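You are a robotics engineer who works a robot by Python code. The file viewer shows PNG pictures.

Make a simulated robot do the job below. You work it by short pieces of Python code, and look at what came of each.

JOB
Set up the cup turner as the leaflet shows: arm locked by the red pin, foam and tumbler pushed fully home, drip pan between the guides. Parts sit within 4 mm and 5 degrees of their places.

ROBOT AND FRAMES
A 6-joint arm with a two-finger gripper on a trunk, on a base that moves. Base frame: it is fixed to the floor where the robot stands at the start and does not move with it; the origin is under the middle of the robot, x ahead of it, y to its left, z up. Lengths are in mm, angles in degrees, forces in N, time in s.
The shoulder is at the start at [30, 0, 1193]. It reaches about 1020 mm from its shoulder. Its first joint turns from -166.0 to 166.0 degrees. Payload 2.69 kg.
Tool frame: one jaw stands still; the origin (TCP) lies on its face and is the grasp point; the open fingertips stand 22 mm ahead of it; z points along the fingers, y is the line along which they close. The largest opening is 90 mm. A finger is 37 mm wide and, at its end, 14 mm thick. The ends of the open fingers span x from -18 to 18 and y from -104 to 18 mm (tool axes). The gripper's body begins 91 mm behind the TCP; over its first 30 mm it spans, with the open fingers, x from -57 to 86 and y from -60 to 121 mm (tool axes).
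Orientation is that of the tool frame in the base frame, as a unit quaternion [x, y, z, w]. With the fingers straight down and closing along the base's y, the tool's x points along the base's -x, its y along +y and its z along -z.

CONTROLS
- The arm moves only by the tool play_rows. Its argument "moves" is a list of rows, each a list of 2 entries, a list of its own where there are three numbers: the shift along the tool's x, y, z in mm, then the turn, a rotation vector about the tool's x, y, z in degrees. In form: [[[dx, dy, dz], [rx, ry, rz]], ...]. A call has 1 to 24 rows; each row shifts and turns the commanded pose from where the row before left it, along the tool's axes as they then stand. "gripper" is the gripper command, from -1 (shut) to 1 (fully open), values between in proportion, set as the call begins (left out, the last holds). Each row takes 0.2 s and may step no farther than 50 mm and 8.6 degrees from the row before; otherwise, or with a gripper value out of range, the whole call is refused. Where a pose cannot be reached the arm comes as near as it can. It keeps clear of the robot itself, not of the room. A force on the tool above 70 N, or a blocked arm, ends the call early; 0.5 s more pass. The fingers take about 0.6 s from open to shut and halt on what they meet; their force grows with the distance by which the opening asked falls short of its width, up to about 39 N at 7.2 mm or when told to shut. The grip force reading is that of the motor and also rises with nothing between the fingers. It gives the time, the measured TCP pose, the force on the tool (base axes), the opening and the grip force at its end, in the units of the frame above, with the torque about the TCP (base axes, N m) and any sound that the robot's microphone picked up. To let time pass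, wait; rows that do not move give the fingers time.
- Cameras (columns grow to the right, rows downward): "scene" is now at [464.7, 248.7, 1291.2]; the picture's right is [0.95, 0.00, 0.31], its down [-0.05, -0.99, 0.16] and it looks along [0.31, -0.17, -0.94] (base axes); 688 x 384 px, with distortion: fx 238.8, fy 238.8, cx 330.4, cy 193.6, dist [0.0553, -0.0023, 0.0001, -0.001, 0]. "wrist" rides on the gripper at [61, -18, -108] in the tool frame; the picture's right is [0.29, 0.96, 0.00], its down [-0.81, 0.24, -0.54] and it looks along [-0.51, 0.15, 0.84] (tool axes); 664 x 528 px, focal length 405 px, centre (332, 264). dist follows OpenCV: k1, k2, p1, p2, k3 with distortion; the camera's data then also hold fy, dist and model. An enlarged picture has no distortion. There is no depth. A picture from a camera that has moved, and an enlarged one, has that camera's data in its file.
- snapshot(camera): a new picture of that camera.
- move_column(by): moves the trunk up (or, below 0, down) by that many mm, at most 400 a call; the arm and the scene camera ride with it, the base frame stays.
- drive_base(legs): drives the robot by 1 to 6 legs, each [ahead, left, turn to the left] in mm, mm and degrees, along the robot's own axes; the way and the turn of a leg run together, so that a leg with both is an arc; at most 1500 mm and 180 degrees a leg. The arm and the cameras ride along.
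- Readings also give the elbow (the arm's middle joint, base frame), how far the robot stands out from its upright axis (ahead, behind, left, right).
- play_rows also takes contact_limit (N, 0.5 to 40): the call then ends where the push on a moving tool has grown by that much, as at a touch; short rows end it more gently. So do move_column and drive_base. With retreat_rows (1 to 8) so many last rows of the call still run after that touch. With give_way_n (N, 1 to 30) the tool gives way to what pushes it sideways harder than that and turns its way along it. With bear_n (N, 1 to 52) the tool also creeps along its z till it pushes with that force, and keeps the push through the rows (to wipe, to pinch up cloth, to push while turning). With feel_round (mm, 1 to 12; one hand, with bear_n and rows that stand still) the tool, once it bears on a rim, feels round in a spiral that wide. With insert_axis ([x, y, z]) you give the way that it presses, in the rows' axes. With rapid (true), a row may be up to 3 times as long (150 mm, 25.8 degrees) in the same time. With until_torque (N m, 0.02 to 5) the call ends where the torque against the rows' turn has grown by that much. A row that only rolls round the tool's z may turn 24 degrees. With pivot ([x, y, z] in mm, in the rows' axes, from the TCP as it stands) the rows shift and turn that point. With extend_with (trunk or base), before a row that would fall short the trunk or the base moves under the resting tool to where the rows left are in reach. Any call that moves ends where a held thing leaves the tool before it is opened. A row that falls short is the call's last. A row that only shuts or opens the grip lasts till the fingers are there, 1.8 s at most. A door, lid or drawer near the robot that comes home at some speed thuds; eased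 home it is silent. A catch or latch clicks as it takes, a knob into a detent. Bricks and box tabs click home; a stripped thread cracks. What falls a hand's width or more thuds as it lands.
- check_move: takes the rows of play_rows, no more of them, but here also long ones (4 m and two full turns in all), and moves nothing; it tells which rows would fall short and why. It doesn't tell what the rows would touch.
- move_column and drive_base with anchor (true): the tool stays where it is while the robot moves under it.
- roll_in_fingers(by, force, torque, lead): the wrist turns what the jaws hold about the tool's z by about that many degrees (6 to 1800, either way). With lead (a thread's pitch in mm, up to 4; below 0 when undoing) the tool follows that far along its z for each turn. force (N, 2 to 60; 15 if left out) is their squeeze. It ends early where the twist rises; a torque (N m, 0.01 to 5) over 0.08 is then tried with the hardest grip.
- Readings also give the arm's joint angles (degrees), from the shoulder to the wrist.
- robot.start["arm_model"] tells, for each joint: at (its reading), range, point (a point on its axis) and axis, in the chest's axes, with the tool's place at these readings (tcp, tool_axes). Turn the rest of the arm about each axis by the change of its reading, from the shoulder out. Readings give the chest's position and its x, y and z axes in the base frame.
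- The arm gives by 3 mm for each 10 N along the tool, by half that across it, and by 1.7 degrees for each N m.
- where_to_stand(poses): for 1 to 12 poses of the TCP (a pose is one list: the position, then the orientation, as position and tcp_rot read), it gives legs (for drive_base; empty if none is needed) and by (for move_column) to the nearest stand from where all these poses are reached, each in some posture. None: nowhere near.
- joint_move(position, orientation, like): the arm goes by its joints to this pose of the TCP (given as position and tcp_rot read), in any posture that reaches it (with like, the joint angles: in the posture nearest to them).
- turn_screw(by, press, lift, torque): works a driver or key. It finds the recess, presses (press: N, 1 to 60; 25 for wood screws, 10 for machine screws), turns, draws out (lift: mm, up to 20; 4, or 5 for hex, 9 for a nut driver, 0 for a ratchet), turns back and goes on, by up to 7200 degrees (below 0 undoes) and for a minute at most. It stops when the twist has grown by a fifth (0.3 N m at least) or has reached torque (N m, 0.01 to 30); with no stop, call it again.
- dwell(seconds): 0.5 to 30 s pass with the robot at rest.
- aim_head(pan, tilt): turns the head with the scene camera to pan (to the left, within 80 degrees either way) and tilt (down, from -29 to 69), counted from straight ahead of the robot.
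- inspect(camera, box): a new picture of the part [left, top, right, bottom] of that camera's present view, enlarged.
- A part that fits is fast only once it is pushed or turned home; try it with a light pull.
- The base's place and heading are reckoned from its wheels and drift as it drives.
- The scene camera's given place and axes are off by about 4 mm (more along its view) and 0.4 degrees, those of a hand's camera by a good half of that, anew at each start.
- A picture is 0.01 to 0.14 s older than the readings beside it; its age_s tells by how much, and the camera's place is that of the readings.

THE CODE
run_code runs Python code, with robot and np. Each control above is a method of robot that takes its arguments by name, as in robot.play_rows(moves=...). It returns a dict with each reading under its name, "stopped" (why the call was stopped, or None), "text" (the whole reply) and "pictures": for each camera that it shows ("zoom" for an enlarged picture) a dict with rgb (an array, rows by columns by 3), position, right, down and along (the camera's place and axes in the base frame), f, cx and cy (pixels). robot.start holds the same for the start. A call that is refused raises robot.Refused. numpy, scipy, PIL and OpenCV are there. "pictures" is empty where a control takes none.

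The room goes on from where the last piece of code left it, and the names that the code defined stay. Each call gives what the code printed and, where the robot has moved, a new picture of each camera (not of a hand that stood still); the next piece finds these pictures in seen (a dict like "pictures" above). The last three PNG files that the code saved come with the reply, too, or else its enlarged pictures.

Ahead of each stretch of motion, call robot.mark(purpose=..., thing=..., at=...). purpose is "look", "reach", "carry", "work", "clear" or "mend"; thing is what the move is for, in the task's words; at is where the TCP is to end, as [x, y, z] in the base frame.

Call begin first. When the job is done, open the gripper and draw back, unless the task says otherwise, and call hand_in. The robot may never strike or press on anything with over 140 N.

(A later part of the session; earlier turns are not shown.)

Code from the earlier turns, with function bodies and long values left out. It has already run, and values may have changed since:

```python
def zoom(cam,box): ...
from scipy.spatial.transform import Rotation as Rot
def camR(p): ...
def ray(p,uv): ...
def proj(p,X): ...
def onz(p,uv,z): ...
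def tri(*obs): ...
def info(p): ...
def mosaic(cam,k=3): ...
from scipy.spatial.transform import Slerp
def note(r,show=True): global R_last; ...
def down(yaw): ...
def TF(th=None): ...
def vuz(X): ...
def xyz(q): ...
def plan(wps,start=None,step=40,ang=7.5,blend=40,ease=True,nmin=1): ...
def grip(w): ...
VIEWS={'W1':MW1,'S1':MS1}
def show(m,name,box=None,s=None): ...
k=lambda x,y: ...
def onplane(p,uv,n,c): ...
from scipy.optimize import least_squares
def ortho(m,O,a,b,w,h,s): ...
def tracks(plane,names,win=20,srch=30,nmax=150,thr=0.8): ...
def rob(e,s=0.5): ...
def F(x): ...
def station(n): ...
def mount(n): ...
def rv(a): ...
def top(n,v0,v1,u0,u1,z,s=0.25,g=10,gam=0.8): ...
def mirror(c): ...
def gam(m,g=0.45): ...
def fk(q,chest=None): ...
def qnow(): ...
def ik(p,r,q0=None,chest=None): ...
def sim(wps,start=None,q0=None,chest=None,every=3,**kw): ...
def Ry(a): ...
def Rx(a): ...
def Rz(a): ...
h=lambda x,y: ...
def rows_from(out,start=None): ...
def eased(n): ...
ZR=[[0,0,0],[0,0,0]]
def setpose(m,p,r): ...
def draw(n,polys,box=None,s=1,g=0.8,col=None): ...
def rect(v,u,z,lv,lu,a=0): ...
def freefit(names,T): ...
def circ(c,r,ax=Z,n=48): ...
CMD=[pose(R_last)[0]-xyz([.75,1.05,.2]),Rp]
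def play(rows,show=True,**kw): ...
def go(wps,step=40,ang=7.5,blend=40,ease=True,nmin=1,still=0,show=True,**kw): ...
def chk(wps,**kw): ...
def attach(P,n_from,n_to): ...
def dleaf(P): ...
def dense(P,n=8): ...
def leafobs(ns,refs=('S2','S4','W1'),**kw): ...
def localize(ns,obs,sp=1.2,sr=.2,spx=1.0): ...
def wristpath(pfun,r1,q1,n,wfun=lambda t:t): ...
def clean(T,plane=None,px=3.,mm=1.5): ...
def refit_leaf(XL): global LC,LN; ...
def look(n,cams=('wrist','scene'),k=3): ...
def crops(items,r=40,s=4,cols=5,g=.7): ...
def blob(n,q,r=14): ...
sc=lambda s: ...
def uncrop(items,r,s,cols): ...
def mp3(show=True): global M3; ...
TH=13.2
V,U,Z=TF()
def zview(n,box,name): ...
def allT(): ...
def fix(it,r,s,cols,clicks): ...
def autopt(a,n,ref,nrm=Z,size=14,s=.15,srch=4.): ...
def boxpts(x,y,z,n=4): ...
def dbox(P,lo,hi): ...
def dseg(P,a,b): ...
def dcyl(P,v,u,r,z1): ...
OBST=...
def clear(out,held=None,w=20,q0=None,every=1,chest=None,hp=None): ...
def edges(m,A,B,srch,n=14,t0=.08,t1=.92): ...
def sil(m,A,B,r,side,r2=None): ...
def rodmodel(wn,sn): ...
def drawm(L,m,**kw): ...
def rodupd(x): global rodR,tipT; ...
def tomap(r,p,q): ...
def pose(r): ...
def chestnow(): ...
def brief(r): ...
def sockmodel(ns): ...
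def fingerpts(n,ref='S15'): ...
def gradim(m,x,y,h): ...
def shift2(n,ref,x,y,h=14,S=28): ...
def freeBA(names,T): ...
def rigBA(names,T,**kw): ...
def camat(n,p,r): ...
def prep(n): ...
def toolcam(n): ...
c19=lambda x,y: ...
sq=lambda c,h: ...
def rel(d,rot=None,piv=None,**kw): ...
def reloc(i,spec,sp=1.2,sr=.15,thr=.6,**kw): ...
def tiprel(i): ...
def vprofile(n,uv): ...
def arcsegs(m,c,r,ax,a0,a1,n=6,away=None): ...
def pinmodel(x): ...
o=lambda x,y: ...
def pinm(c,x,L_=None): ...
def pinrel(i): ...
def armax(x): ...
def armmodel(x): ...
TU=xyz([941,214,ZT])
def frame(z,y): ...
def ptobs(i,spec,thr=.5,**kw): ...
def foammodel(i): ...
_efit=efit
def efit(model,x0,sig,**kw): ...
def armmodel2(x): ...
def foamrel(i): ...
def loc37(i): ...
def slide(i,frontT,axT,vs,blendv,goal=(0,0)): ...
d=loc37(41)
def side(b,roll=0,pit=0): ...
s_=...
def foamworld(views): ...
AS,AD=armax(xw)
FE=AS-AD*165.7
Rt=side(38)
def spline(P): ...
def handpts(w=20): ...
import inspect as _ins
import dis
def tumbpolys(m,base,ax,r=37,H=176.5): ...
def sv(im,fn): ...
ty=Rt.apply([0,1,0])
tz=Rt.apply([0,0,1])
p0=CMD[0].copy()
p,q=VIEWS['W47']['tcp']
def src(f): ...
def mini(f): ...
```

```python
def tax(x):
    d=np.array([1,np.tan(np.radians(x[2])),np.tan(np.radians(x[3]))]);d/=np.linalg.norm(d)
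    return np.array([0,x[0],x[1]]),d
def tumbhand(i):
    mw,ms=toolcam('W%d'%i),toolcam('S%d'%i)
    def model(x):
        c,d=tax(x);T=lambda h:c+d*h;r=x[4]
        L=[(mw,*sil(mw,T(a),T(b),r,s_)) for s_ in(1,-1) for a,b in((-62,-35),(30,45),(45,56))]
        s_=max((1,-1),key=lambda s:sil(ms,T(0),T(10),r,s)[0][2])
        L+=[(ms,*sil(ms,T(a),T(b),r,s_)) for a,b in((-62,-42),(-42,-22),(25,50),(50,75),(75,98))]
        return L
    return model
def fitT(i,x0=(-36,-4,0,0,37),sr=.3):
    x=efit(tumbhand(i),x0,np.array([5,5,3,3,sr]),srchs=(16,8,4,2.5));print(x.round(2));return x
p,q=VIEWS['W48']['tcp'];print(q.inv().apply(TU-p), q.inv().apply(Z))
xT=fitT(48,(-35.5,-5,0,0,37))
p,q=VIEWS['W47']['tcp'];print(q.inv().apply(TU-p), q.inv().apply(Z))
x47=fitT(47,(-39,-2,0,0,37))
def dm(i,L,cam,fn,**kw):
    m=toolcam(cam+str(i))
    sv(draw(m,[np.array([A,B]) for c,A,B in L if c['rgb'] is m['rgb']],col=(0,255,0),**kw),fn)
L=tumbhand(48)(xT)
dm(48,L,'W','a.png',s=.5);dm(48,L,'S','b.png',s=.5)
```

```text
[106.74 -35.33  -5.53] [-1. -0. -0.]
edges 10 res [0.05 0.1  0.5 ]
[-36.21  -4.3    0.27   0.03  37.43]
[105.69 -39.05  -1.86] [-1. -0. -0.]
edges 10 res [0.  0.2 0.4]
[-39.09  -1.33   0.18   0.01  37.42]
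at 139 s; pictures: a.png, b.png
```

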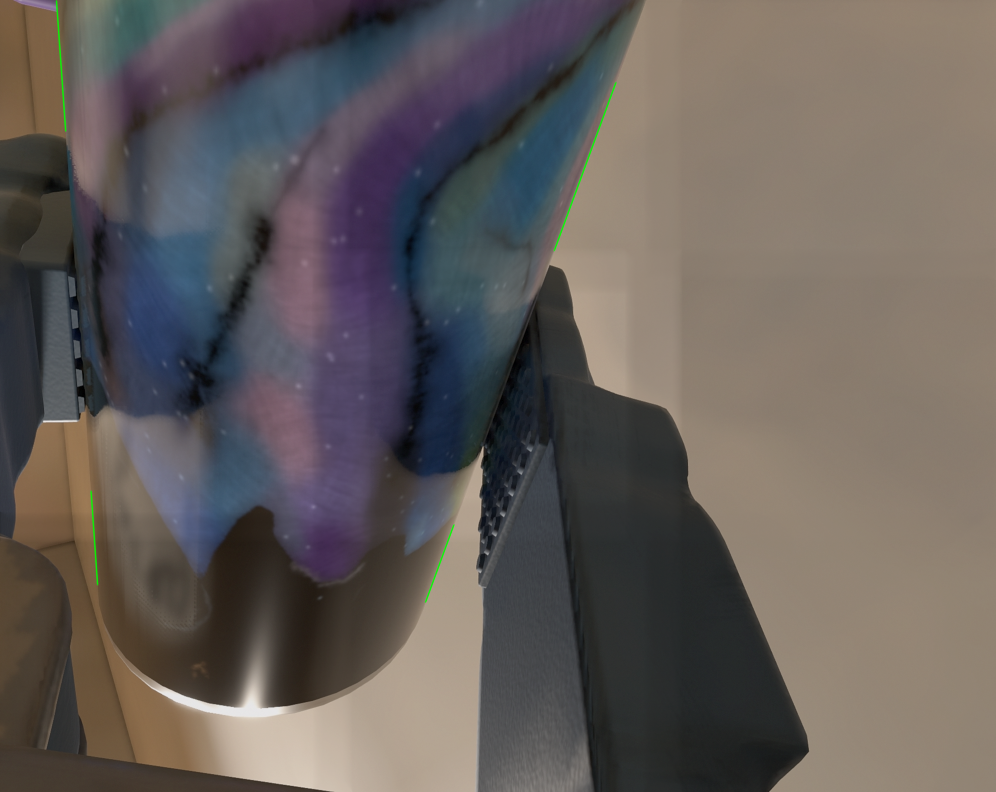

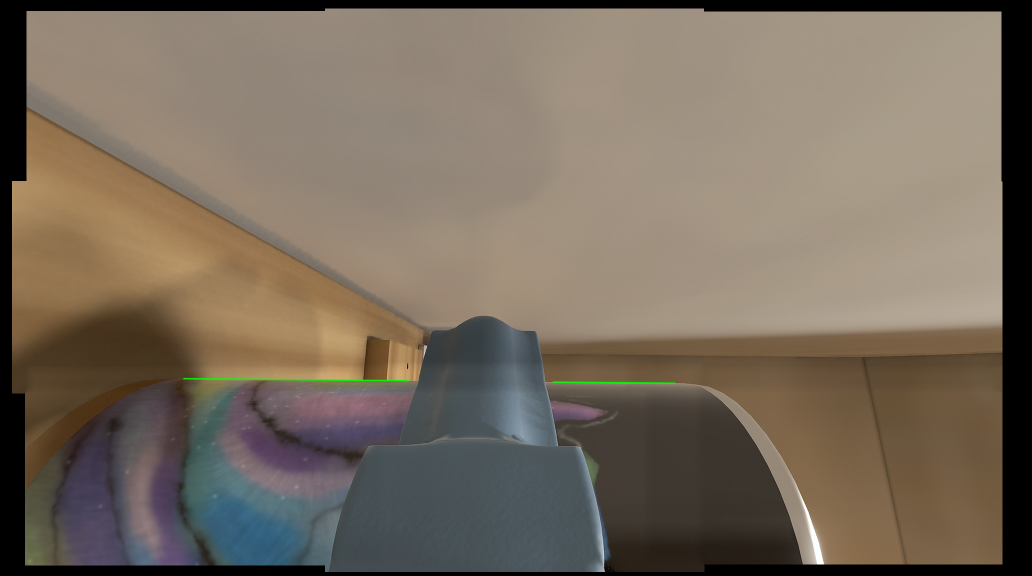

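```python
OBT=OBST.pop('tumb',None) or OBT
cT,dT=tax(xT);XM=106.7
heldT=np.concatenate([circ(cT+dT*h,37.4,dT)[::4] for h in np.linspace(XM-176.5,XM,8)])
def foamd(W):
    w=vuz(W);dv=np.maximum(np.maximum(721-w[:,0],w[:,0]-801),0);dr=np.maximum(np.hypot(w[:,1]+243.3,w[:,2]-924)-34,0)
    return np.hypot(dv,dr).min()
OBST['foam']=foamd
Rf=down(TH-180)
mouthT=cT+dT*XM
Pfin=FE-V*22-Rf.apply(mouthT)
print(vuz(Pfin),heldT.shape)
q1,e=ik(Pfin,Rf,np.array([-40,20,120,0,40,135.]),None);print(q1,e)
def wristpath2(pfun,r1,q1,ts,q0,r0,wfun=lambda t:t):
    d0=r0*fk(q0)[1].inv();d1=r1*fk(q1)[1].inv();sl=Slerp([0,1],Rot.concatenate([d0,d1]))
    out=[];Q=[];qa=q0[:3]
    for t in ts:
        t=min(t,1.);w=wfun(t);qw=q0[3:]*(1-w)+q1[3:]*w;p=pfun(t)
        qa=least_squares(lambda a:fk(np.r_[a,qw])[0]-p,qa).x
        Q.append(np.r_[qa,qw]);out.append((p,sl(t)*fk(np.r_[qa,qw])[1]))
    return out,np.array(Q)
p0=CMD[0].copy();r0=CMD[1]
lift=[(p0+Z*h+U*h*.02,r0) for h in np.linspace(25,250,10)]
qup=clear(lift,heldT,79)
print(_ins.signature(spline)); mini(spline)
print([ (j.get('range')) for j in robot.start['arm_model']['joints']] if 'joints' in robot.start['arm_model'] else robot.start['arm_model'])
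```

```text
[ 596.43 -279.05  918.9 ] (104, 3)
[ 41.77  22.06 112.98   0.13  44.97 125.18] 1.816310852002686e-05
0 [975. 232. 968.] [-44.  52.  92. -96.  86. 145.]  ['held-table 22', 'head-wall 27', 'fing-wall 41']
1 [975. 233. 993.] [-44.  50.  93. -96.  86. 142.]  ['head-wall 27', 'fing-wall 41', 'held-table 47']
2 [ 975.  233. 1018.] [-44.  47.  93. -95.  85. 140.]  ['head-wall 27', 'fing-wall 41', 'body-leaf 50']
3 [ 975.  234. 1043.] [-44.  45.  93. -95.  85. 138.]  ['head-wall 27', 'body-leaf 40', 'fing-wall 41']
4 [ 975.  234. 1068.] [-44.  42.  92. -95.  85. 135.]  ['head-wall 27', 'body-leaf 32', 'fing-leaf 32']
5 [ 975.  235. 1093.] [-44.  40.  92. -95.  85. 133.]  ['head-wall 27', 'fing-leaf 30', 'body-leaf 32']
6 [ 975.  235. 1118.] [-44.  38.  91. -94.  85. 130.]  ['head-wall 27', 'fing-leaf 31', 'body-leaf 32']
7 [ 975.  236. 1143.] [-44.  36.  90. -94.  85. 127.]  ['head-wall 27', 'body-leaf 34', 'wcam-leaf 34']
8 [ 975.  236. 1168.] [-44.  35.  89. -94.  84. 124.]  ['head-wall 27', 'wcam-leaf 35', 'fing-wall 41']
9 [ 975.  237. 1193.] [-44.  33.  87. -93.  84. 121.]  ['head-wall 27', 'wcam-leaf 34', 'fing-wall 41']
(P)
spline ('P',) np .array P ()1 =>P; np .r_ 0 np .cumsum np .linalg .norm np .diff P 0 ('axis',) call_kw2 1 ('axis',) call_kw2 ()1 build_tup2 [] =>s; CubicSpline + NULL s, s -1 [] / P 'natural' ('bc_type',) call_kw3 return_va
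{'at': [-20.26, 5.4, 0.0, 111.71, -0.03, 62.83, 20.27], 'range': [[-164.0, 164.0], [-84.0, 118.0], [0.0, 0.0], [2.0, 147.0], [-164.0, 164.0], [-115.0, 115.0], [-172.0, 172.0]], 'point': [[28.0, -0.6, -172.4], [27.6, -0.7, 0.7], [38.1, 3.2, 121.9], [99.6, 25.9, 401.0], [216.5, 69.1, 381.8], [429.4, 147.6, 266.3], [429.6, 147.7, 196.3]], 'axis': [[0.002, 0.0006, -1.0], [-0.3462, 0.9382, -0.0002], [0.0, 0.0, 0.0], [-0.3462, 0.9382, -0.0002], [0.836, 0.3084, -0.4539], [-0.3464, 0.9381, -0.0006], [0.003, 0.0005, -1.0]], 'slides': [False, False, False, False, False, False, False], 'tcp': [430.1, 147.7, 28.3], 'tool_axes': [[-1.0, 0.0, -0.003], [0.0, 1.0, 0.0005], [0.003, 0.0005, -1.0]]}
at 139 s; pictures: none, as the robot has not moved
```

```python
Phov=Pfin+Z*0
pl=lift[-1][0]
WP=[pl,xyz([968,232,1235]),xyz([915,185,1285]),xyz([800,40,1285]),xyz([680,-150,1220]),xyz([605,-262,1100]),xyz([592,-279,1020])]
sp=spline(WP)
qe,e=ik(WP[-1],Rf,q1,None)
out,Q=wristpath2(sp,Rf,qe,np.linspace(0,1,27)[1:],qup,r0,wfun=lambda t:(lambda s:s*s*(3-2*s))(np.clip((t-.03)/.92,0,1)))
clear(out,heldT,79,qup)
rows=rows_from(lift+out,tuple(CMD))
print(len(rows),[(round(np.linalg.norm(a)),round(np.linalg.norm(b),1)) for a,b in rows])
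```

```text
0 [ 971.  234. 1224.] [-44.  31.  86. -93.  84. 121.]  ['head-wall 29', 'fing-wall 44', 'wcam-leaf 45']
1 [ 960.  225. 1250.] [-44.  28.  87. -93.  84. 121.]  ['head-wall 38', 'fing-wall 55', 'wcam-leaf 58']
2 [ 941.  209. 1270.] [-44.  24.  90. -91.  84. 121.]  ['head-wall 56', 'wcam-leaf 73', 'held-leaf 73']
3 [ 919.  188. 1283.] [-43.  19.  93. -89.  83. 121.]  ['held-leaf 71', 'head-wall 76', 'wcam-leaf 88']
4 [ 896.  166. 1292.] [-42.  15.  96. -86.  82. 121.]  ['held-leaf 71', 'head-wall 96', 'wcam-leaf 104']
5 [ 875.  142. 1296.] [-41.  11.  98. -82.  81. 121.]  ['held-leaf 71', 'head-wall 113', 'wcam-leaf 118']
6 [ 856.  118. 1297.] [-39.   7. 100. -78.  80. 122.]  ['held-leaf 71', 'head-wall 129', 'wcam-leaf 130']
7 [ 837.   93. 1294.] [-36.   4. 101. -73.  79. 122.]  ['held-leaf 68', 'wcam-leaf 140', 'head-wall 143']
8 [ 819.   68. 1291.] [-33.   2. 102. -68.  77. 122.]  ['held-leaf 69', 'fing-leaf 148', 'wcam-leaf 150']
9 [ 801.   42. 1285.] [-29.  -1. 102. -62.  76. 122.]  ['held-leaf 69', 'fing-leaf 149', 'wcam-leaf 160']
10 [ 784.   16. 1280.] [-25.  -3. 103. -57.  74. 122.]  ['held-leaf 71', 'fing-leaf 151', 'wcam-leaf 168']
11 [ 768.   -9. 1274.] [-20.  -5. 103. -51.  73. 123.]  ['held-leaf 74', 'fing-leaf 148', 'held-rib 172']
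12 [ 752.  -35. 1267.] [-14.  -6. 103. -45.  71. 123.]  ['held-leaf 78', 'fing-leaf 145', 'held-rib 162']
13 [ 736.  -61. 1259.] [ -8.  -7. 103. -39.  70. 123.]  ['held-leaf 80', 'fing-leaf 144', 'held-rib 152']
14 [ 720.  -86. 1250.] [ -2.  -8. 103. -34.  68. 123.]  ['held-leaf 82', 'held-rib 142', 'fing-leaf 143']
15 [ 704. -111. 1240.] [  4.  -8. 104. -28.  67. 124.]  ['held-leaf 82', 'held-rib 134', 'fing-leaf 142']
16 [ 689. -136. 1228.] [ 10.  -8. 104. -23.  65. 124.]  ['held-leaf 82', 'held-rib 128', 'fing-leaf 140']
17 [ 673. -160. 1214.] [ 16.  -7. 104. -18.  64. 124.]  ['held-leaf 80', 'held-rib 124', 'fing-leaf 142']
18 [ 658. -184. 1197.] [ 22.  -6. 105. -13.  63. 124.]  ['held-leaf 78', 'held-rib 123', 'fing-leaf 148']
19 [ 643. -207. 1179.] [ 27.  -4. 106.  -9.  62. 124.]  ['held-leaf 76', 'held-rib 126', 'fing-leaf 157']
20 [ 629. -227. 1158.] [ 32.  -2. 106.  -6.  61. 125.]  ['held-leaf 76', 'held-rib 133', 'fing-leaf 157']
21 [ 617. -244. 1135.] [ 36.   0. 106.  -3.  60. 125.]  ['held-leaf 78', 'held-rib 138', 'held-arm 149']
22 [ 608. -258. 1110.] [ 39.   3. 107.  -1.  59. 125.]  ['held-leaf 80', 'held-arm 123', 'held-foam 124']
23 [ 601. -268. 1081.] [ 41.   7. 107.  -0.  59. 125.]  ['held-leaf 79', 'held-arm 95', 'held-foam 96']
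24 [ 596. -274. 1051.] [ 42.  10. 107.   0.  59. 125.]  ['held-foam 65', 'held-arm 66', 'held-leaf 74']
25 [ 592. -279. 1020.] [ 42.  14. 107.   0.  59. 125.]  ['held-foam 37', 'held-arm 38', 'held-leaf 70']
36 [(25, np.float64(0.0)), (25, np.float64(0.0)), (25, np.float64(0.0)), (25, np.float64(0.0)), (25, np.float64(0.0)), (25, np.float64(0.0)), (25, np.float64(0.0)), (25, np.float64(0.0)), (25, np.float64(0.0)), (25, np.float64(0.0)), (32, np.float64(3.3)), (30, np.float64(2.6)), (32, np.float64(2.4)), (33, np.float64(3.0)), (33, np.float64(3.8)), (32, np.float64(4.6)), (31, np.float64(5.4)), (31, np.float64(6.1)), (31, np.float64(6.7)), (31, np.float64(7.3)), (31, np.float64(7.7)), (31, np.float64(8.1)), (31, np.float64(8.4)), (31, np.float64(8.5)), (31, np.float64(8.6)), (31, np.float64(8.5)), (32, np.float64(8.4)), (32, np.float64(8.2)), (33, np.float64(7.8)), (33, np.float64(7.2)), (32, np.float64(6.5)), (31, np.float64(5.7)), (31, np.float64(4.8)), (31, np.float64(4.1)), (31, np.float64(3.8)), (32, np.float64(3.7))]
at 139 s; pictures: none, as the robot has not moved
```

```python
robot.mark(purpose='carry',thing='tumbler',at=[float(x) for x in Pfin])
r=play(rows_from([(p0+Z*h+U*h*.02,r0) for h in (5,15,28,40)],tuple(CMD)))
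look(49)
x49=fitT(49,xT)
L=tumbhand(49)(x49)
dm(49,L,'W','a.png',s=.5);dm(49,L,'S','b.png',s=.5)
```

```text
clock: 140.0; wrist_force: [-0.2, 0.5, -2.4]; moment: [0.11, -0.03, 0.0]; gripper_width: 79.4; grasp_force: 38.8; joint angles: [-44.3, 49.5, 0.0, 94.4, -95.8, 85.8, 144.3]; stands out: [667.0, 270.0, 479.0, 270.0]
vuz [970.23 233.16 983.5 ] F [-0.08  0.53 -2.4 ] M [ 0.1  -0.05  0.  ]
err [-4.87  0.6   0.7 ] [-0.07  0.04  0.52]
edges 10 res [0.   0.02 0.2 ]
[-36.22  -4.29   0.25   0.05  37.44]
at 140 s; pictures: scene, wrist, a.png, b.png
```

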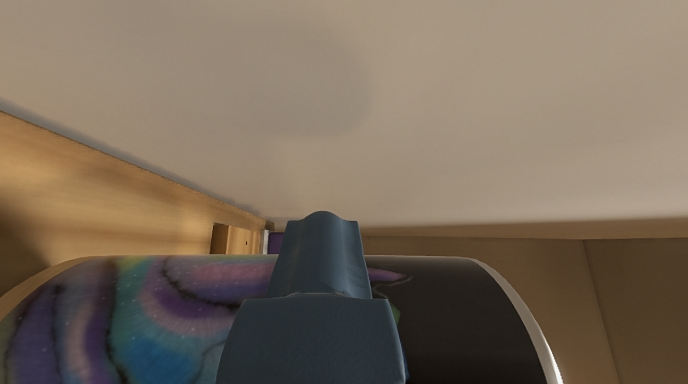

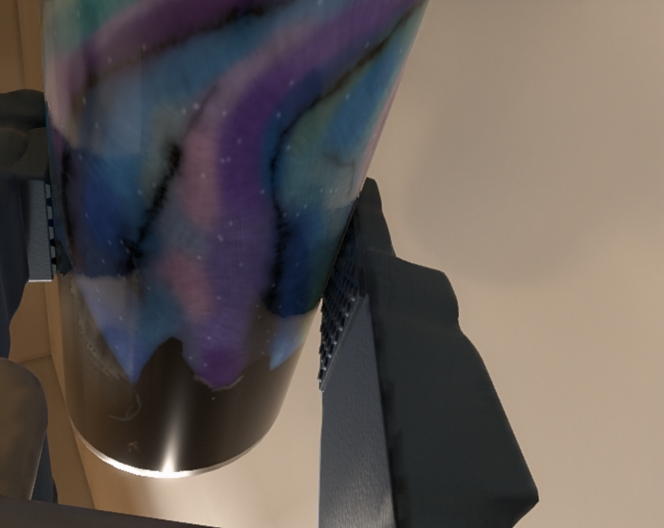

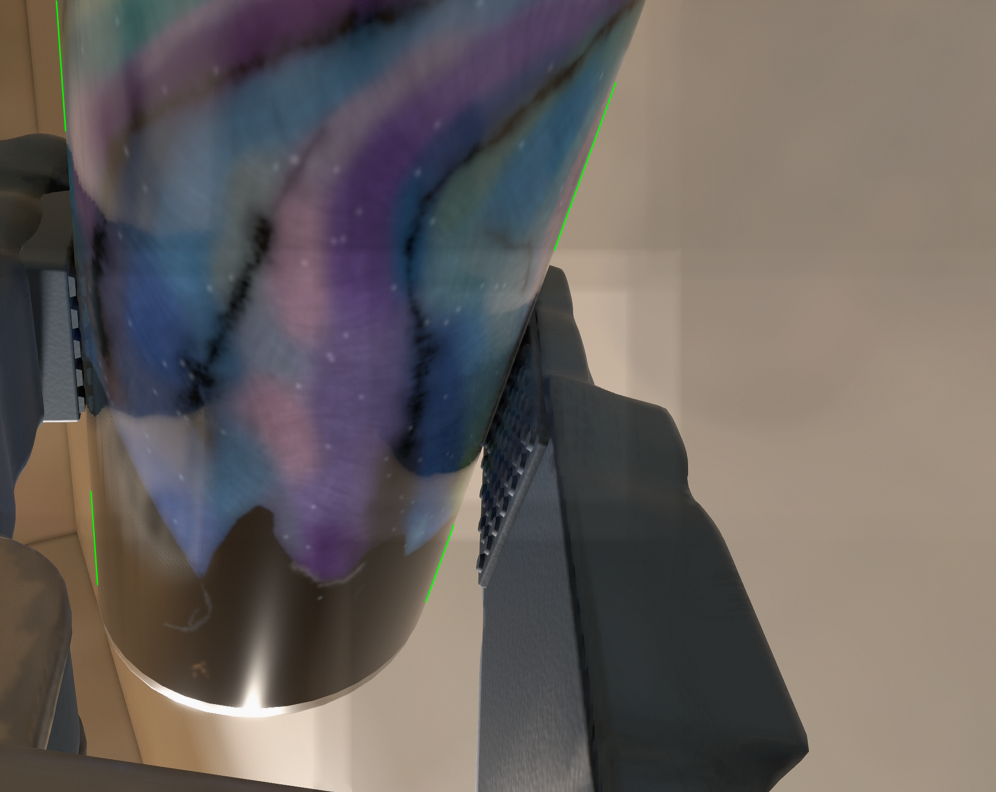

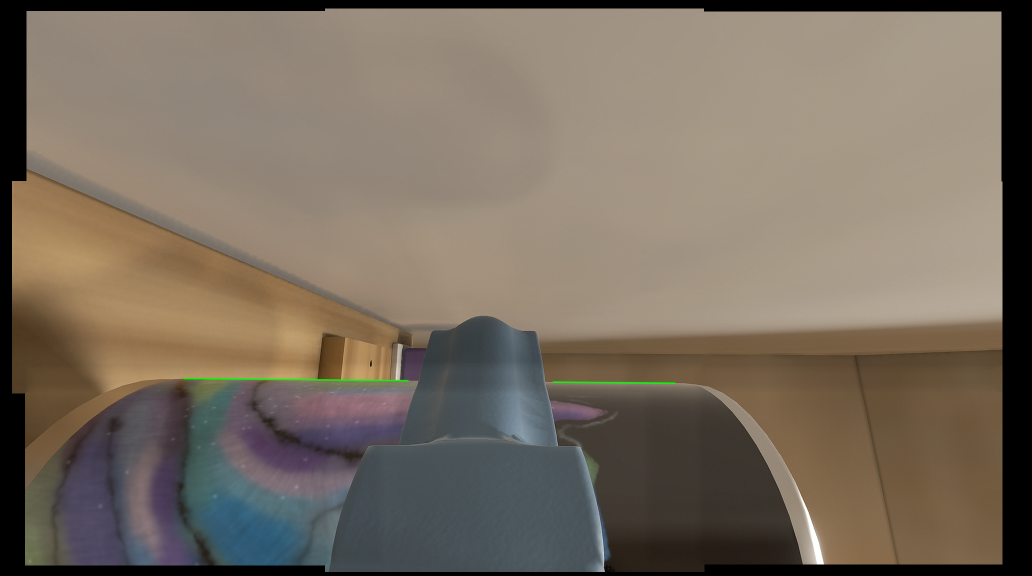

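```python
lift2=[(p0+Z*h+U*h*.02,r0) for h in (52,76,108,143,180,216,250)]
ts=np.r_[np.linspace(0,.955,29)[1:],.982,1.]
out,Q=wristpath2(sp,Rf,qe,ts,qup,r0,wfun=lambda t:(lambda s:s*s*(3-2*s))(np.clip((t-.03)/.92,0,1)))
rows=rows_from(lift2+out,tuple(CMD))
print(len(rows),max(np.linalg.norm(a) for a,b in rows),max(np.linalg.norm(b) for a,b in rows))
c=robot.check_move(moves=rows[:24]);print(c['text'])
```

```text
37 37.00740230008046 7.624468016852061
every row is in reach
at 140 s; pictures: scene, wrist
```

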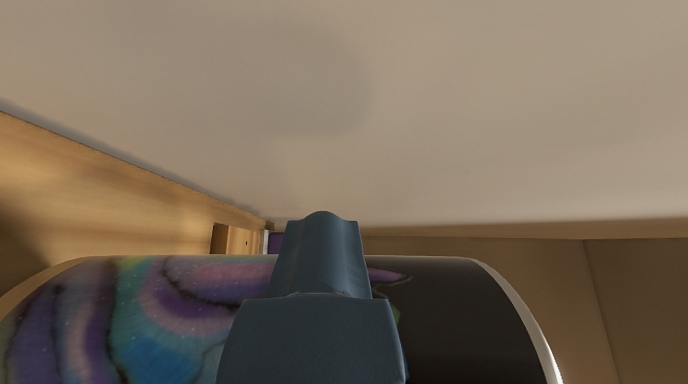

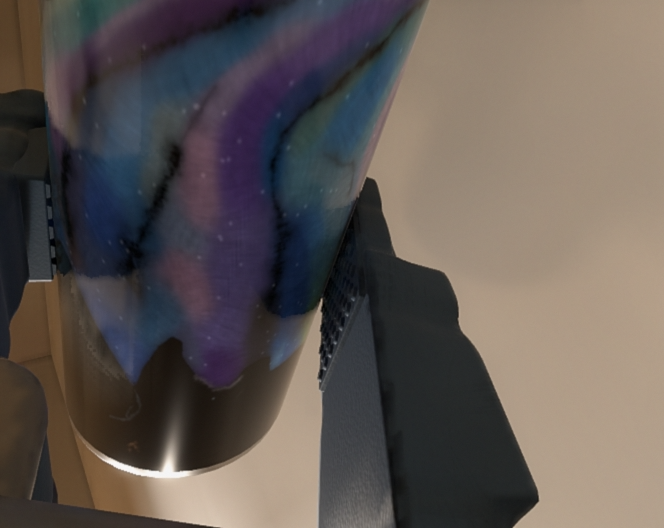

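```python
r=play(rows[:24])
print(Q[16].round(1))
ok=(not r['stopped']) and abs(r['gripper_width']-79.4)<1 and np.abs(qnow()-Q[16]).max()<6
if ok:
    c=robot.check_move(moves=rows[24:]);print(c['text'])
    if 'every row' in c['text']:
        r=play(rows[24:])
look(50)
x50=fitT(50,xT)
L=tumbhand(50)(x50)
dm(50,L,'W','a.png',s=.5);dm(50,L,'S','b.png',s=.5)
print(r['text'])
```

```text
clock: 145.8; wrist_force: [0.0, -0.3, -2.4]; moment: [-0.03, -0.06, -0.01]; gripper_width: 79.4; grasp_force: 38.7; joint angles: [-2.0, -8.2, 0.0, 103.8, -33.5, 67.9, 123.4]; stands out: [539.0, 270.0, 270.0, 270.0]
vuz [ 717.98  -90.19 1249.3 ] F [-0.07 -0.29 -2.4 ] M [-0.04 -0.05 -0.01]
err [-0.96 -2.3  -0.31] [-0.25 -0.01  0.17]
[ -1.7  -7.7 103.3 -33.1  68.  123.4]
every row is in reach
clock: 149.5; wrist_force: [-0.4, -0.4, -2.7]; moment: [-0.12, -0.03, 0.01]; gripper_width: 79.4; grasp_force: 38.5; joint angles: [41.9, 14.0, 0.0, 106.6, -0.1, 59.4, 124.8]; stands out: [469.0, 270.0, 270.0, 441.0]
vuz [ 596.03 -281.11 1019.9 ] F [-0.48 -0.3  -2.7 ] M [-0.12 -0.    0.01]
err [ 4.03 -2.12 -0.1 ] [0.16 0.33 0.39]
edges 10 res [0.2 0.3 0.4]
[-36.16  -4.32   0.21   0.11  37.42]
clock: 149.5
position: [643.7, -134.8, 1019.9]
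tcp_rot: [0.993, 0.117, -0.003, -0.001]
wrist_force: [-0.4, -0.4, -2.7]
moment: [-0.12, -0.03, 0.01]
gripper_width: 79.4
grasp_force: 38.5
joint angles: [41.9, 14.0, 0.0, 106.6, -0.1, 59.4, 124.8]
elbow: [384.8, 94.2, 1416.6]
joints allow a turn about the tool's z of: [40.0, -290.0]
trunk travel left (down, up): [-101.0, 439.0]
robot x, y, heading: [249.5, 187.9, 0.2]
stands out: [469.0, 270.0, 270.0, 441.0]
chest position: [256.8, 183.6, 1032.9]
chest axes: [[1.0, 0.0027, -0.0021], [-0.0027, 1.0, 0.0015], [0.0021, -0.0015, 1.0]]
head pan, tilt: [0.0, 25.9]
at 150 s; pictures: scene, wrist, a.png, b.png
```

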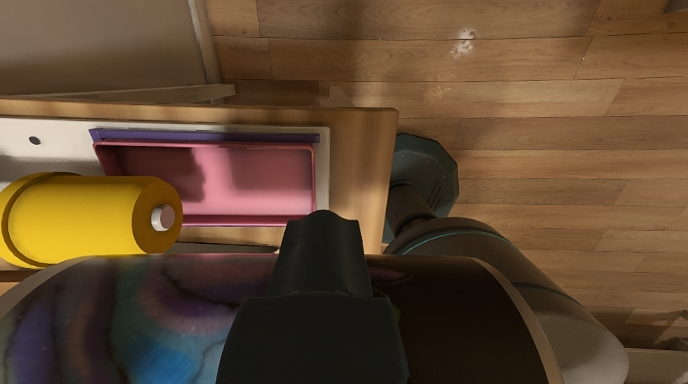

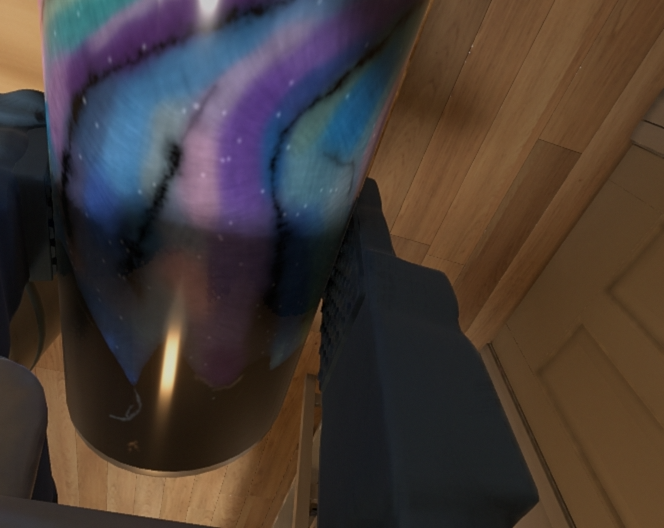

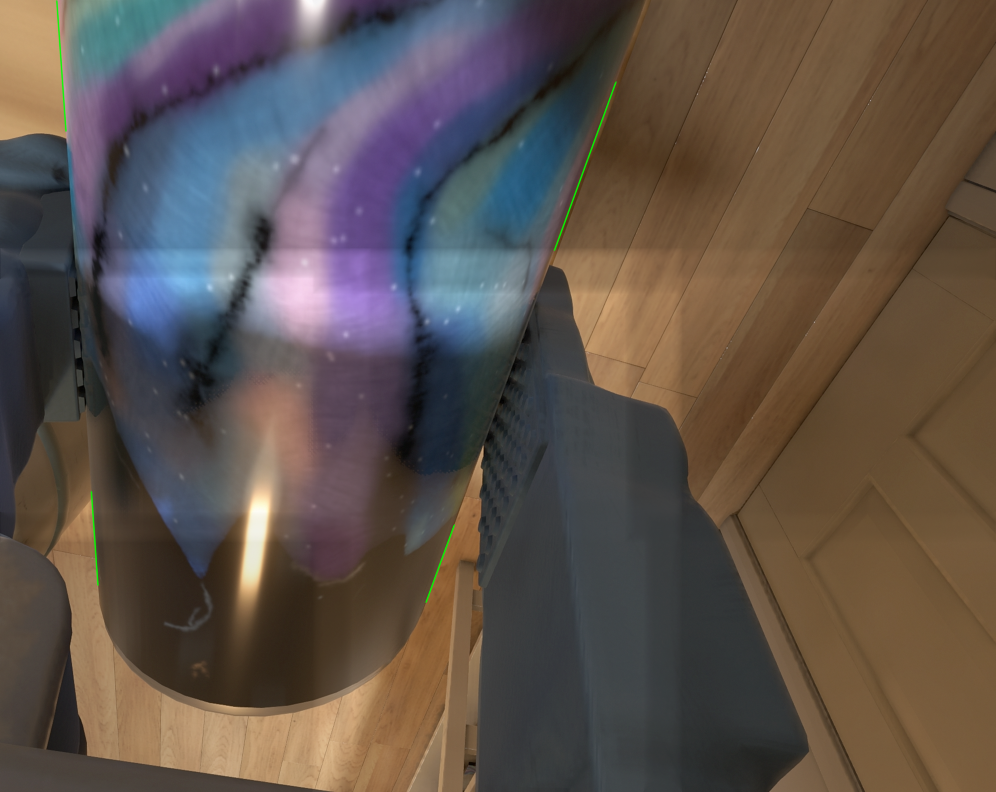

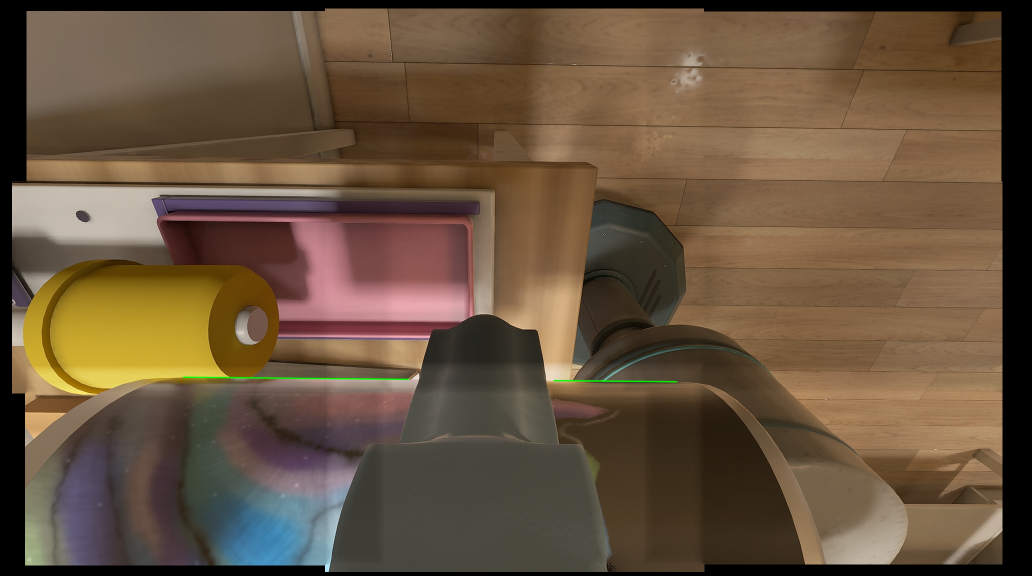

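```python
def foamtool(i,x0=None,ends=(0,360),sils=(1,-1),fl=(-50,50),sig=(4,4,4,.5,.5),srchs=(14,7,3.5,2.5),hs=(12,60)):
    ms=toolcam('S%d'%i);p,q=VIEWS['S%d'%i]['tcp']
    if x0 is None:
        d=q.inv().apply(AD);x0=np.r_[q.inv().apply(FE-p),np.degrees(d[1]/d[0]),np.degrees(d[2]/d[0])]
    def model(x):
        d=np.array([1,np.radians(x[3]),np.radians(x[4])]);d/=np.linalg.norm(d);T=lambda h:x[:3]+d*(75.4-h)
        L=[]
        if ends: L+=arcsegs(ms,T(75.4),29.05,d,*ends,max(3,int((ends[1]-ends[0])/15)))
        if fl: L+=arcsegs(ms,T(0),36,d,*fl,8)
        L+=[(ms,*sil(ms,T(hs[0]),T(hs[1]),32.85,s)) for s in sils]
        return L
    print('prior',np.round(x0,2))
    x=efit(model,x0,np.array(sig,float),srchs=srchs);print('fit',x.round(2),'world',vuz(p+q.apply(x[:3])))
    return x,model(x)
xf,L=foamtool(50)
dm(50,L,'S','a.png',box=(0,400,700,900),s=1.6)
print({k:vuz(v) for k,v in M3.items()}, vuz(AD))
sv(draw('S50',[circ(v,3,Z) for v in M3.values()],box=(0,200,1300,800),s=1),'b.png')
```

```text
prior [129.87 -36.75  96.1    0.44  -1.67]
edges 34 res [0.  0.2 1. ]
fit [132.64 -35.2   97.26   0.3   -1.54] world [ 727.9  -244.87  921.98]
{'scrL': array([ 870.89, -203.69,  849.78]), 'scrR': array([ 870.81, -283.74,  849.62]), 'hole': array([ 905.95, -243.87,  940.97]), 'foam': array([579.33, 201.26, 914.2 ]), 'stand': array([ 847.2 , -160.22,  841.94]), 'tabNR': array([ 520.83, -317.69,  837.8 ]), 'gFL': array([ 813.58, -189.84,  856.63]), 'gFR': array([ 813.55, -297.5 ,  856.09]), 'sTL': array([ 891.41, -230.22,  940.89]), 'sTR': array([ 891.44, -257.56,  940.72]), 'sBL': array([ 891.52, -230.06,  913.06]), 'sBR': array([ 891.19, -257.55,  913.29]), 'sRL': array([ 926.48, -230.25,  941.07]), 'sRR': array([ 926.44, -257.56,  940.96]), 'qTL': array([ 891.43, -236.98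,  933.28]), 'qTR': array([ 891.36, -250.28,  933.42]), 'qBL': array([ 891.98, -237.39,  919.84]), 'qBR': array([ 892.07, -250.73,  919.86]), 'bFL': array([1005.48,   26.9 ,  858.77]), 'bFR': array([1004.73, -113.05,  858.92]), 'thole': array([935.37,  47.45, 885.32]), 'tF': array([941.24,  61.3 , 885.11]), 'tN': array([929.26,  61.3 , 885.14]), 'pin': array([985.07, -43.15, 873.87])} [ 1.   -0.    0.02]
at 150 s; pictures: a.png, b.png
```

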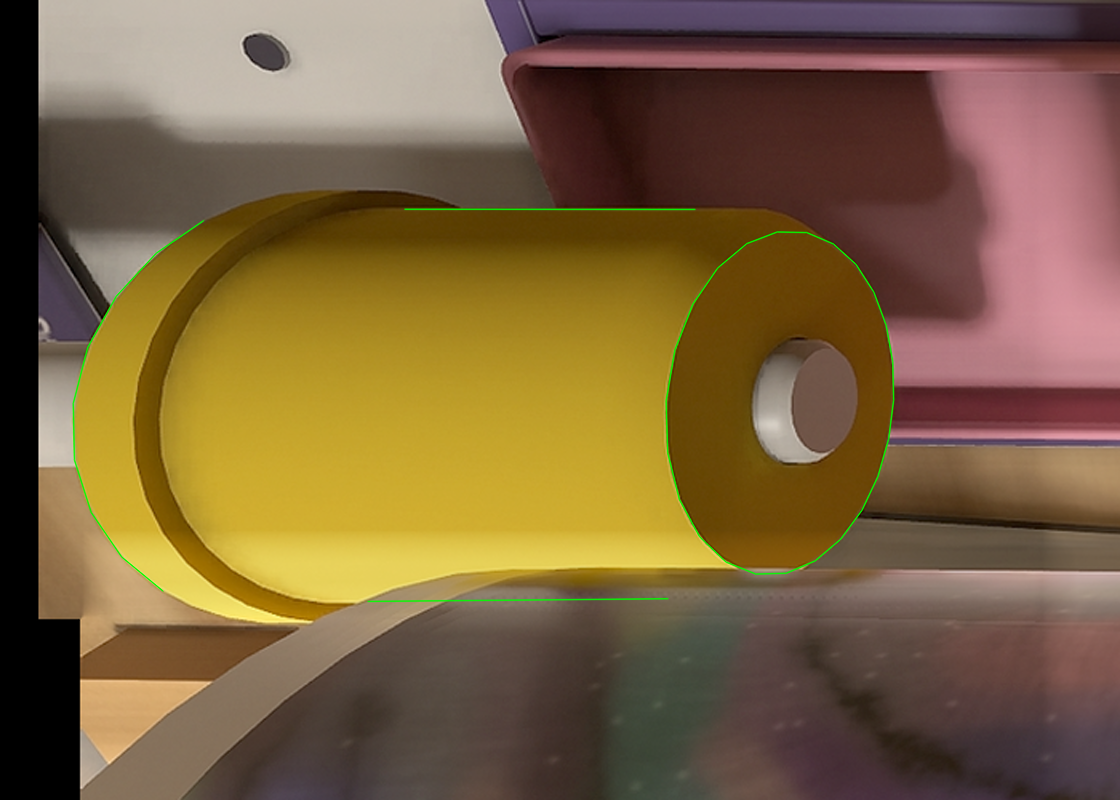

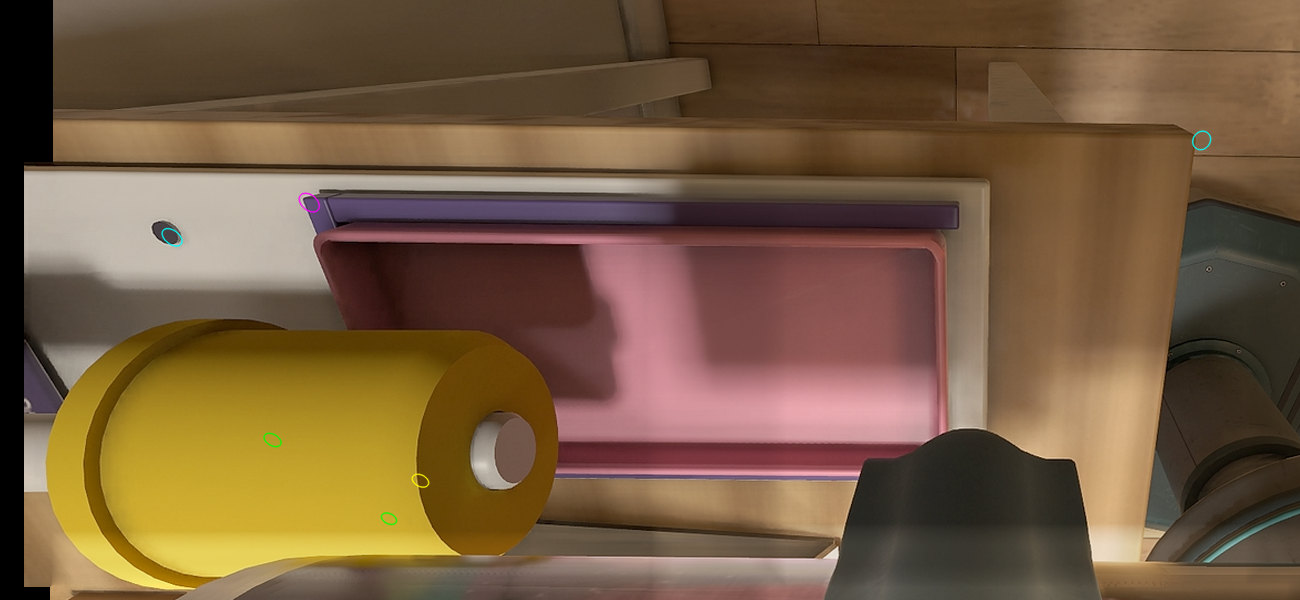

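```python
xf,L=foamtool(50,xf,sils=(max((1,-1),key=lambda s:sil(toolcam('S50'),xf[:3],xf[:3]+[10,0,0],33,s)[0][1])*-1,),ends=(-60,240))
dm(50,L,'S','a.png',box=(0,400,700,900),s=1.2)
try:
    reloc(50,[('scrR','S','S24'),('gFR','S','S24'),('tabNR','S','S19')])
except Exception as e: print('reloc',repr(e))
p,q=VIEWS['W50']['tcp'];print(vuz(p),vuz(p+q.apply(xf[:3])),vuz(q.apply([1,0,0])).round(4)*57.3,vuz(q.apply([0,0,1]))*57.3)
```

```text
prior [132.64 -35.2   97.26   0.3   -1.54]
edges 29 res [0.  0.2 0.9]
fit [132.62 -35.21  97.22   0.32  -1.52] world [ 727.88 -244.86  922.01]
skip gFR S50 0.56
2 obs px [ 7.3  11.64] corr [-0.8   1.13 -0.19] [0.05 0.06 0.09]
[ 595.23 -279.98 1019.71] [ 726.92 -243.43  921.72] [57.29  0.43 -0.38] [ -0.39   0.2  -57.3 ]
at 150 s; pictures: a.png
```

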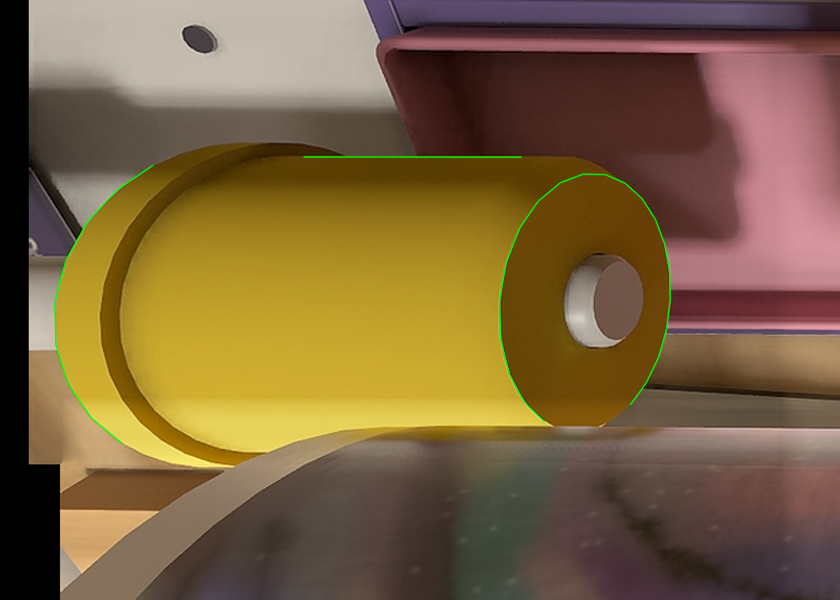

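```python
cT,dT=tax(x50);mouthT=cT+dT*XM
p,q=VIEWS['W50']['tcp']
dW=q.apply(xf[:3]-mouthT)-V*16
axg=V+Z*np.radians(.4)
rot=Rot.from_rotvec(np.cross(q.apply(dT),axg))
r1=rot*CMD[1]
m1=CMD[0]+CMD[1].apply(mouthT)+dW
P1=m1-r1.apply(mouthT)
print(vuz(dW),vuz(P1))
wps=[(P1-V*6+Z*25,r1),(P1,r1)]
rows_,out_=plan(wps,tuple(CMD),step=16,blend=15)
clear(out_,heldT,79,every=2)
r=play(rows_+[ZR])
look(51)
x51=fitT(51,x50)
sv(draw('S51',[circ(FE,29.05,AD),circ(FE+AD*75.4,36,AD)],s=.5),'a.png')
```

```text
[   9.24   -0.01 -101.52] [ 601.18 -278.59  916.81]
0 [ 592. -279. 1015.] [ 42.  14. 108.  -0.  58. 125.]  ['held-foam 33', 'held-arm 34', 'held-leaf 68']
2 [ 593. -279.  990.] [ 42.  16. 110.   0.  54. 125.]  ['held-arm 15', 'held-foam 21', 'held-leaf 62']
4 [ 594. -279.  961.] [ 42.  18. 112.   1.  50. 125.]  ['held-arm 2', 'held-foam 19', 'held-leaf 57']
6 [ 598. -279.  932.] [ 42.  20. 113.   1.  46. 125.]  ['held-arm 4', 'held-foam 16', 'held-pan 32']
8 [ 601. -279.  917.] [ 41.  22. 114.   1.  44. 125.]  ['held-arm 11', 'held-foam 13', 'held-pan 17']
clock: 151.6; wrist_force: [0.3, -0.1, -2.4]; moment: [-0.1, -0.04, 0.03]; gripper_width: 79.4; grasp_force: 38.4; joint angles: [41.7, 21.9, 0.0, 113.3, 1.2, 44.2, 124.2]; stands out: [474.0, 270.0, 270.0, 440.0]
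vuz [ 602.31 -281.04  916.3 ] F [ 0.27 -0.17 -2.4 ] M [-0.11 -0.02  0.03]
err [ 1.13 -2.44 -0.51] [ 0.13 -0.04  0.5 ]
edges 10 res [0.1 0.2 0.2]
[-36.16  -4.3    0.21   0.08  37.43]
at 152 s; pictures: scene, wrist, a.png
```

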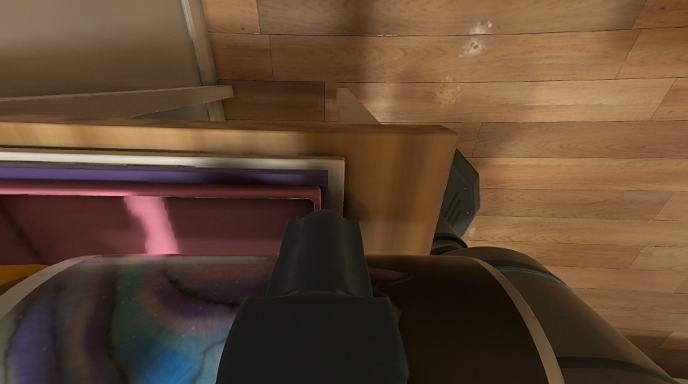

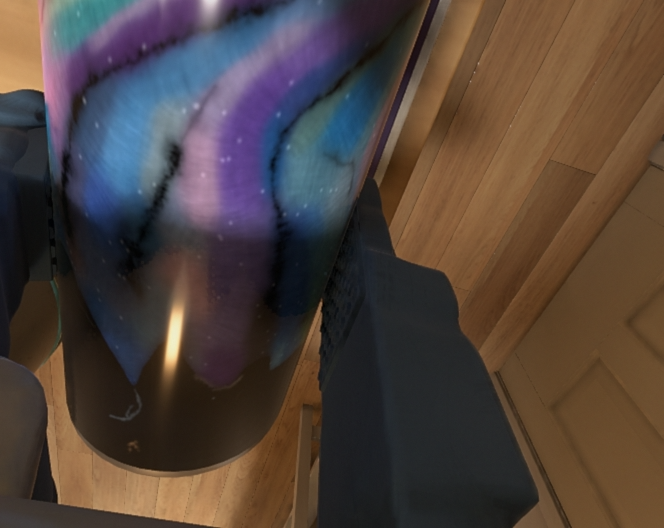

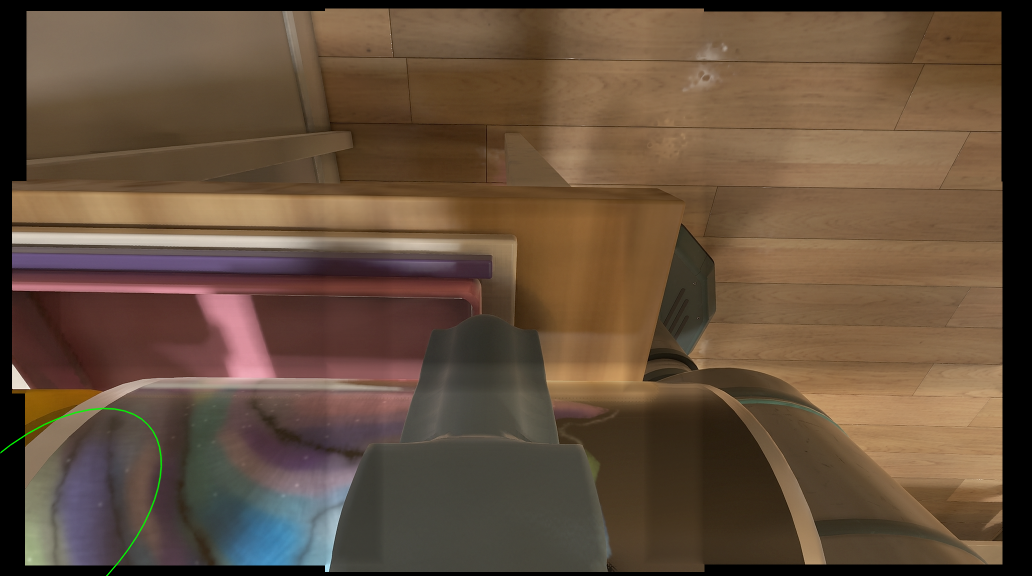

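```python
print(VIEWS['W50']['read'],VIEWS['W51']['read'])
def rd(i): return VIEWS['W%d'%i]['read']
p,q=rd(50)
dF=np.array([1,np.radians(xf[3]),np.radians(xf[4])]);dF/=np.linalg.norm(dF)
FEr=p+q.apply(xf[:3]);ADr=q.apply(dF)
def foampred(i):
    p,q=rd(i);c=q.inv().apply(FEr-p);d=q.inv().apply(ADr);return c,d
c,d=foampred(51);print('foam end in tool',c,np.degrees(d[1:]),'mouth',mouthT)
ms=toolcam('S51')
s_=max((1,-1),key=lambda s:sil(ms,c,c+d*10,33,s)[0][2])
polys=[np.array(sil(ms,c+d*5,c+d*66,32.85,s_)),circ(c,29.05,d),circ(mouthT,37.4,dT),circ(c+d*67.4,36,d),np.array(sil(ms,mouthT+dT*15,mouthT+dT*80,32.85,s_))]
sv(draw(ms,polys,box=(0,680,420,1000),s=3),'a.png');sv(draw(ms,[],box=(0,680,420,1000),s=3,g=.6),'b.png')
```

```text
{'stopped': None, 'text': "clock: 149.5\nposition: [643.7, -134.8, 1019.9]\ntcp_rot: [0.993, 0.117, -0.003, -0.001]\nwrist_force: [-0.4, -0.4, -2.7]\nmoment: [-0.12, -0.03, 0.01]\ngripper_width: 79.4\ngrasp_force: 38.5\njoint angles: [41.9, 14.0, 0.0, 106.6, -0.1, 59.4, 124.8]\nelbow: [384.8, 94.2, 1416.6]\njoints allow a turn about the tool's z of: [40.0, -290.0]\ntrunk travel left (down, up): [-101.0, 439.0]\nrobot x, y, heading: [249.5, 187.9, 0.2]\nstands out: [469.0, 270.0, 270.0, 441.0]\nchest position: [256.8, 183.6, 1032.9]\nchest axes: [[1.0, 0.0027, -0.0021], [-0.0027, 1.0, 0.0015], [0.0021, -0.0015, 1.0]]\nhead pan, tilt: [0.0, 25.9]", 'clock': 149.5, 'position': [643.7, -134.8, 1019.9], 'tcp_rot': [0.993, 0.117, -0.003, -0.001], 'wrist_force': [-0.4, -0.4, -2.7], 'moment': [-0.12, -0.03, 0.01], 'gripper_width': 79.4, 'grasp_force': 38.5, 'joint angles': [41.9, 14.0, 0.0, 106.6, -0.1, 59.4, 124.8], 'elbow': [384.8, 94.2, 1416.6], "joints allow a turn about the tool's z of": [40.0, -290.0], 'trunk travel left (down, up)': [-101.0, 439.0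], 'robot x, y, heading': [249.5, 187.9, 0.2], 'stands out': [469.0, 270.0, 270.0, 441.0], 'chest position': [256.8, 183.6, 1032.9], 'chest axes': [[1.0, 0.0027, -0.0021], [-0.0027, 1.0, 0.0015], [0.0021, -0.0015, 1.0]], 'head pan, tilt': [0.0, 25.9]} {'stopped': None, 'text': "clock: 151.6\nposition: [649.8, -133.3, 916.3]\ntcp_rot: [0.993, 0.116, 0.008, -0.002]\nwrist_force: [0.3, -0.1, -2.4]\nmoment: [-0.1, -0.04, 0.03]\ngripper_width: 79.4\ngrasp_force: 38.4\njoint angles: [41.7, 21.9, 0.0, 113.3, 1.2, 44.2, 124.2]\nelbow: [424.5, 59.5, 1396.3]\njoints allow a turn about the tool's z of: [40.0, -290.0]\ntrunk travel left (down, up): [-101.0, 439.0]\nrobot x, y, heading: [249.5, 187.9, 0.2]\nstands out: [474.0, 270.0, 270.0, 440.0]\nchest position: [257.0, 183.4, 1032.9]\nchest axes: [[1.0, 0.0027, -0.0024], [-0.0027, 1.0, 0.0017], [0.0024, -0.0017, 1.0]]\nhead pan, tilt: [0.0, 25.9]", 'clock': 151.6, 'position': [649.8, -133.3, 916.3], 'tcp_rot': [0.993, 0.116, 0.008, -0.002], 'wrist_force': [0.3, -0.1, -2.4], 'moment': [-0.1, -0.04, 0.03], 'gripper_width': 79.4, 'grasp_force': 38.4, 'joint angles': [41.7, 21.9, 0.0, 113.3, 1.2, 44.2, 124.2], 'elbow': [424.5, 59.5, 1396.3], "joints allow a turn about the tool's z of": [40.0, -290.0], 'trunk travel left (down, up)': [-101.0, 439.0], 'robot x, y, heading': [249.5, 187.9, 0.2], 'stands out': [474.0, 270.0, 270.0, 440.0], 'chest position': [257.0, 183.4, 1032.9], 'chest axes': [[1.0, 0.0027, -0.0024], [-0.0027, 1.0, 0.0017], [0.0024, -0.0017, 1.0]], 'head pan, tilt': [0.0, 25.9]}
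Traceback (most recent call last):
  File "code109", line 3, in <module>
    p,q=rd(50)
    ^^^
ValueError: too many values to unpack (expected 2)
at 152 s; pictures: none, as the robot has not moved
```

```python
def rd(i): return pose(VIEWS['W%d'%i]['read'])
p,q=rd(50)
dF=np.array([1,np.radians(xf[3]),np.radians(xf[4])]);dF/=np.linalg.norm(dF)
FEr=p+q.apply(xf[:3]);ADr=q.apply(dF)
def foampred(i):
    p,q=rd(i);c=q.inv().apply(FEr-p);d=q.inv().apply(ADr);return c,d
c,d=foampred(51);print('foam end in tool',c,np.degrees(d[1:]),'mouth',mouthT)
ms=toolcam('S51')
s_=max((1,-1),key=lambda s:sil(ms,c,c+d*10,33,s)[0][2])
polys=[np.array(sil(ms,c+d*5,c+d*66,32.85,s_)),circ(c,29.05,d),circ(mouthT,37.4,dT),circ(c+d*67.4,36,d),np.array(sil(ms,mouthT+dT*15,mouthT+dT*80,32.85,s_))]
sv(draw(ms,polys,box=(0,680,420,1000),s=3),'a.png');sv(draw(ms,[],box=(0,680,420,1000),s=3,g=.6),'b.png')
```

```text
foam end in tool [125.79 -35.69  -3.58] [ 0.21 -0.26] mouth [106.7  -35.77  -4.12]
at 152 s; pictures: a.png, b.png
```

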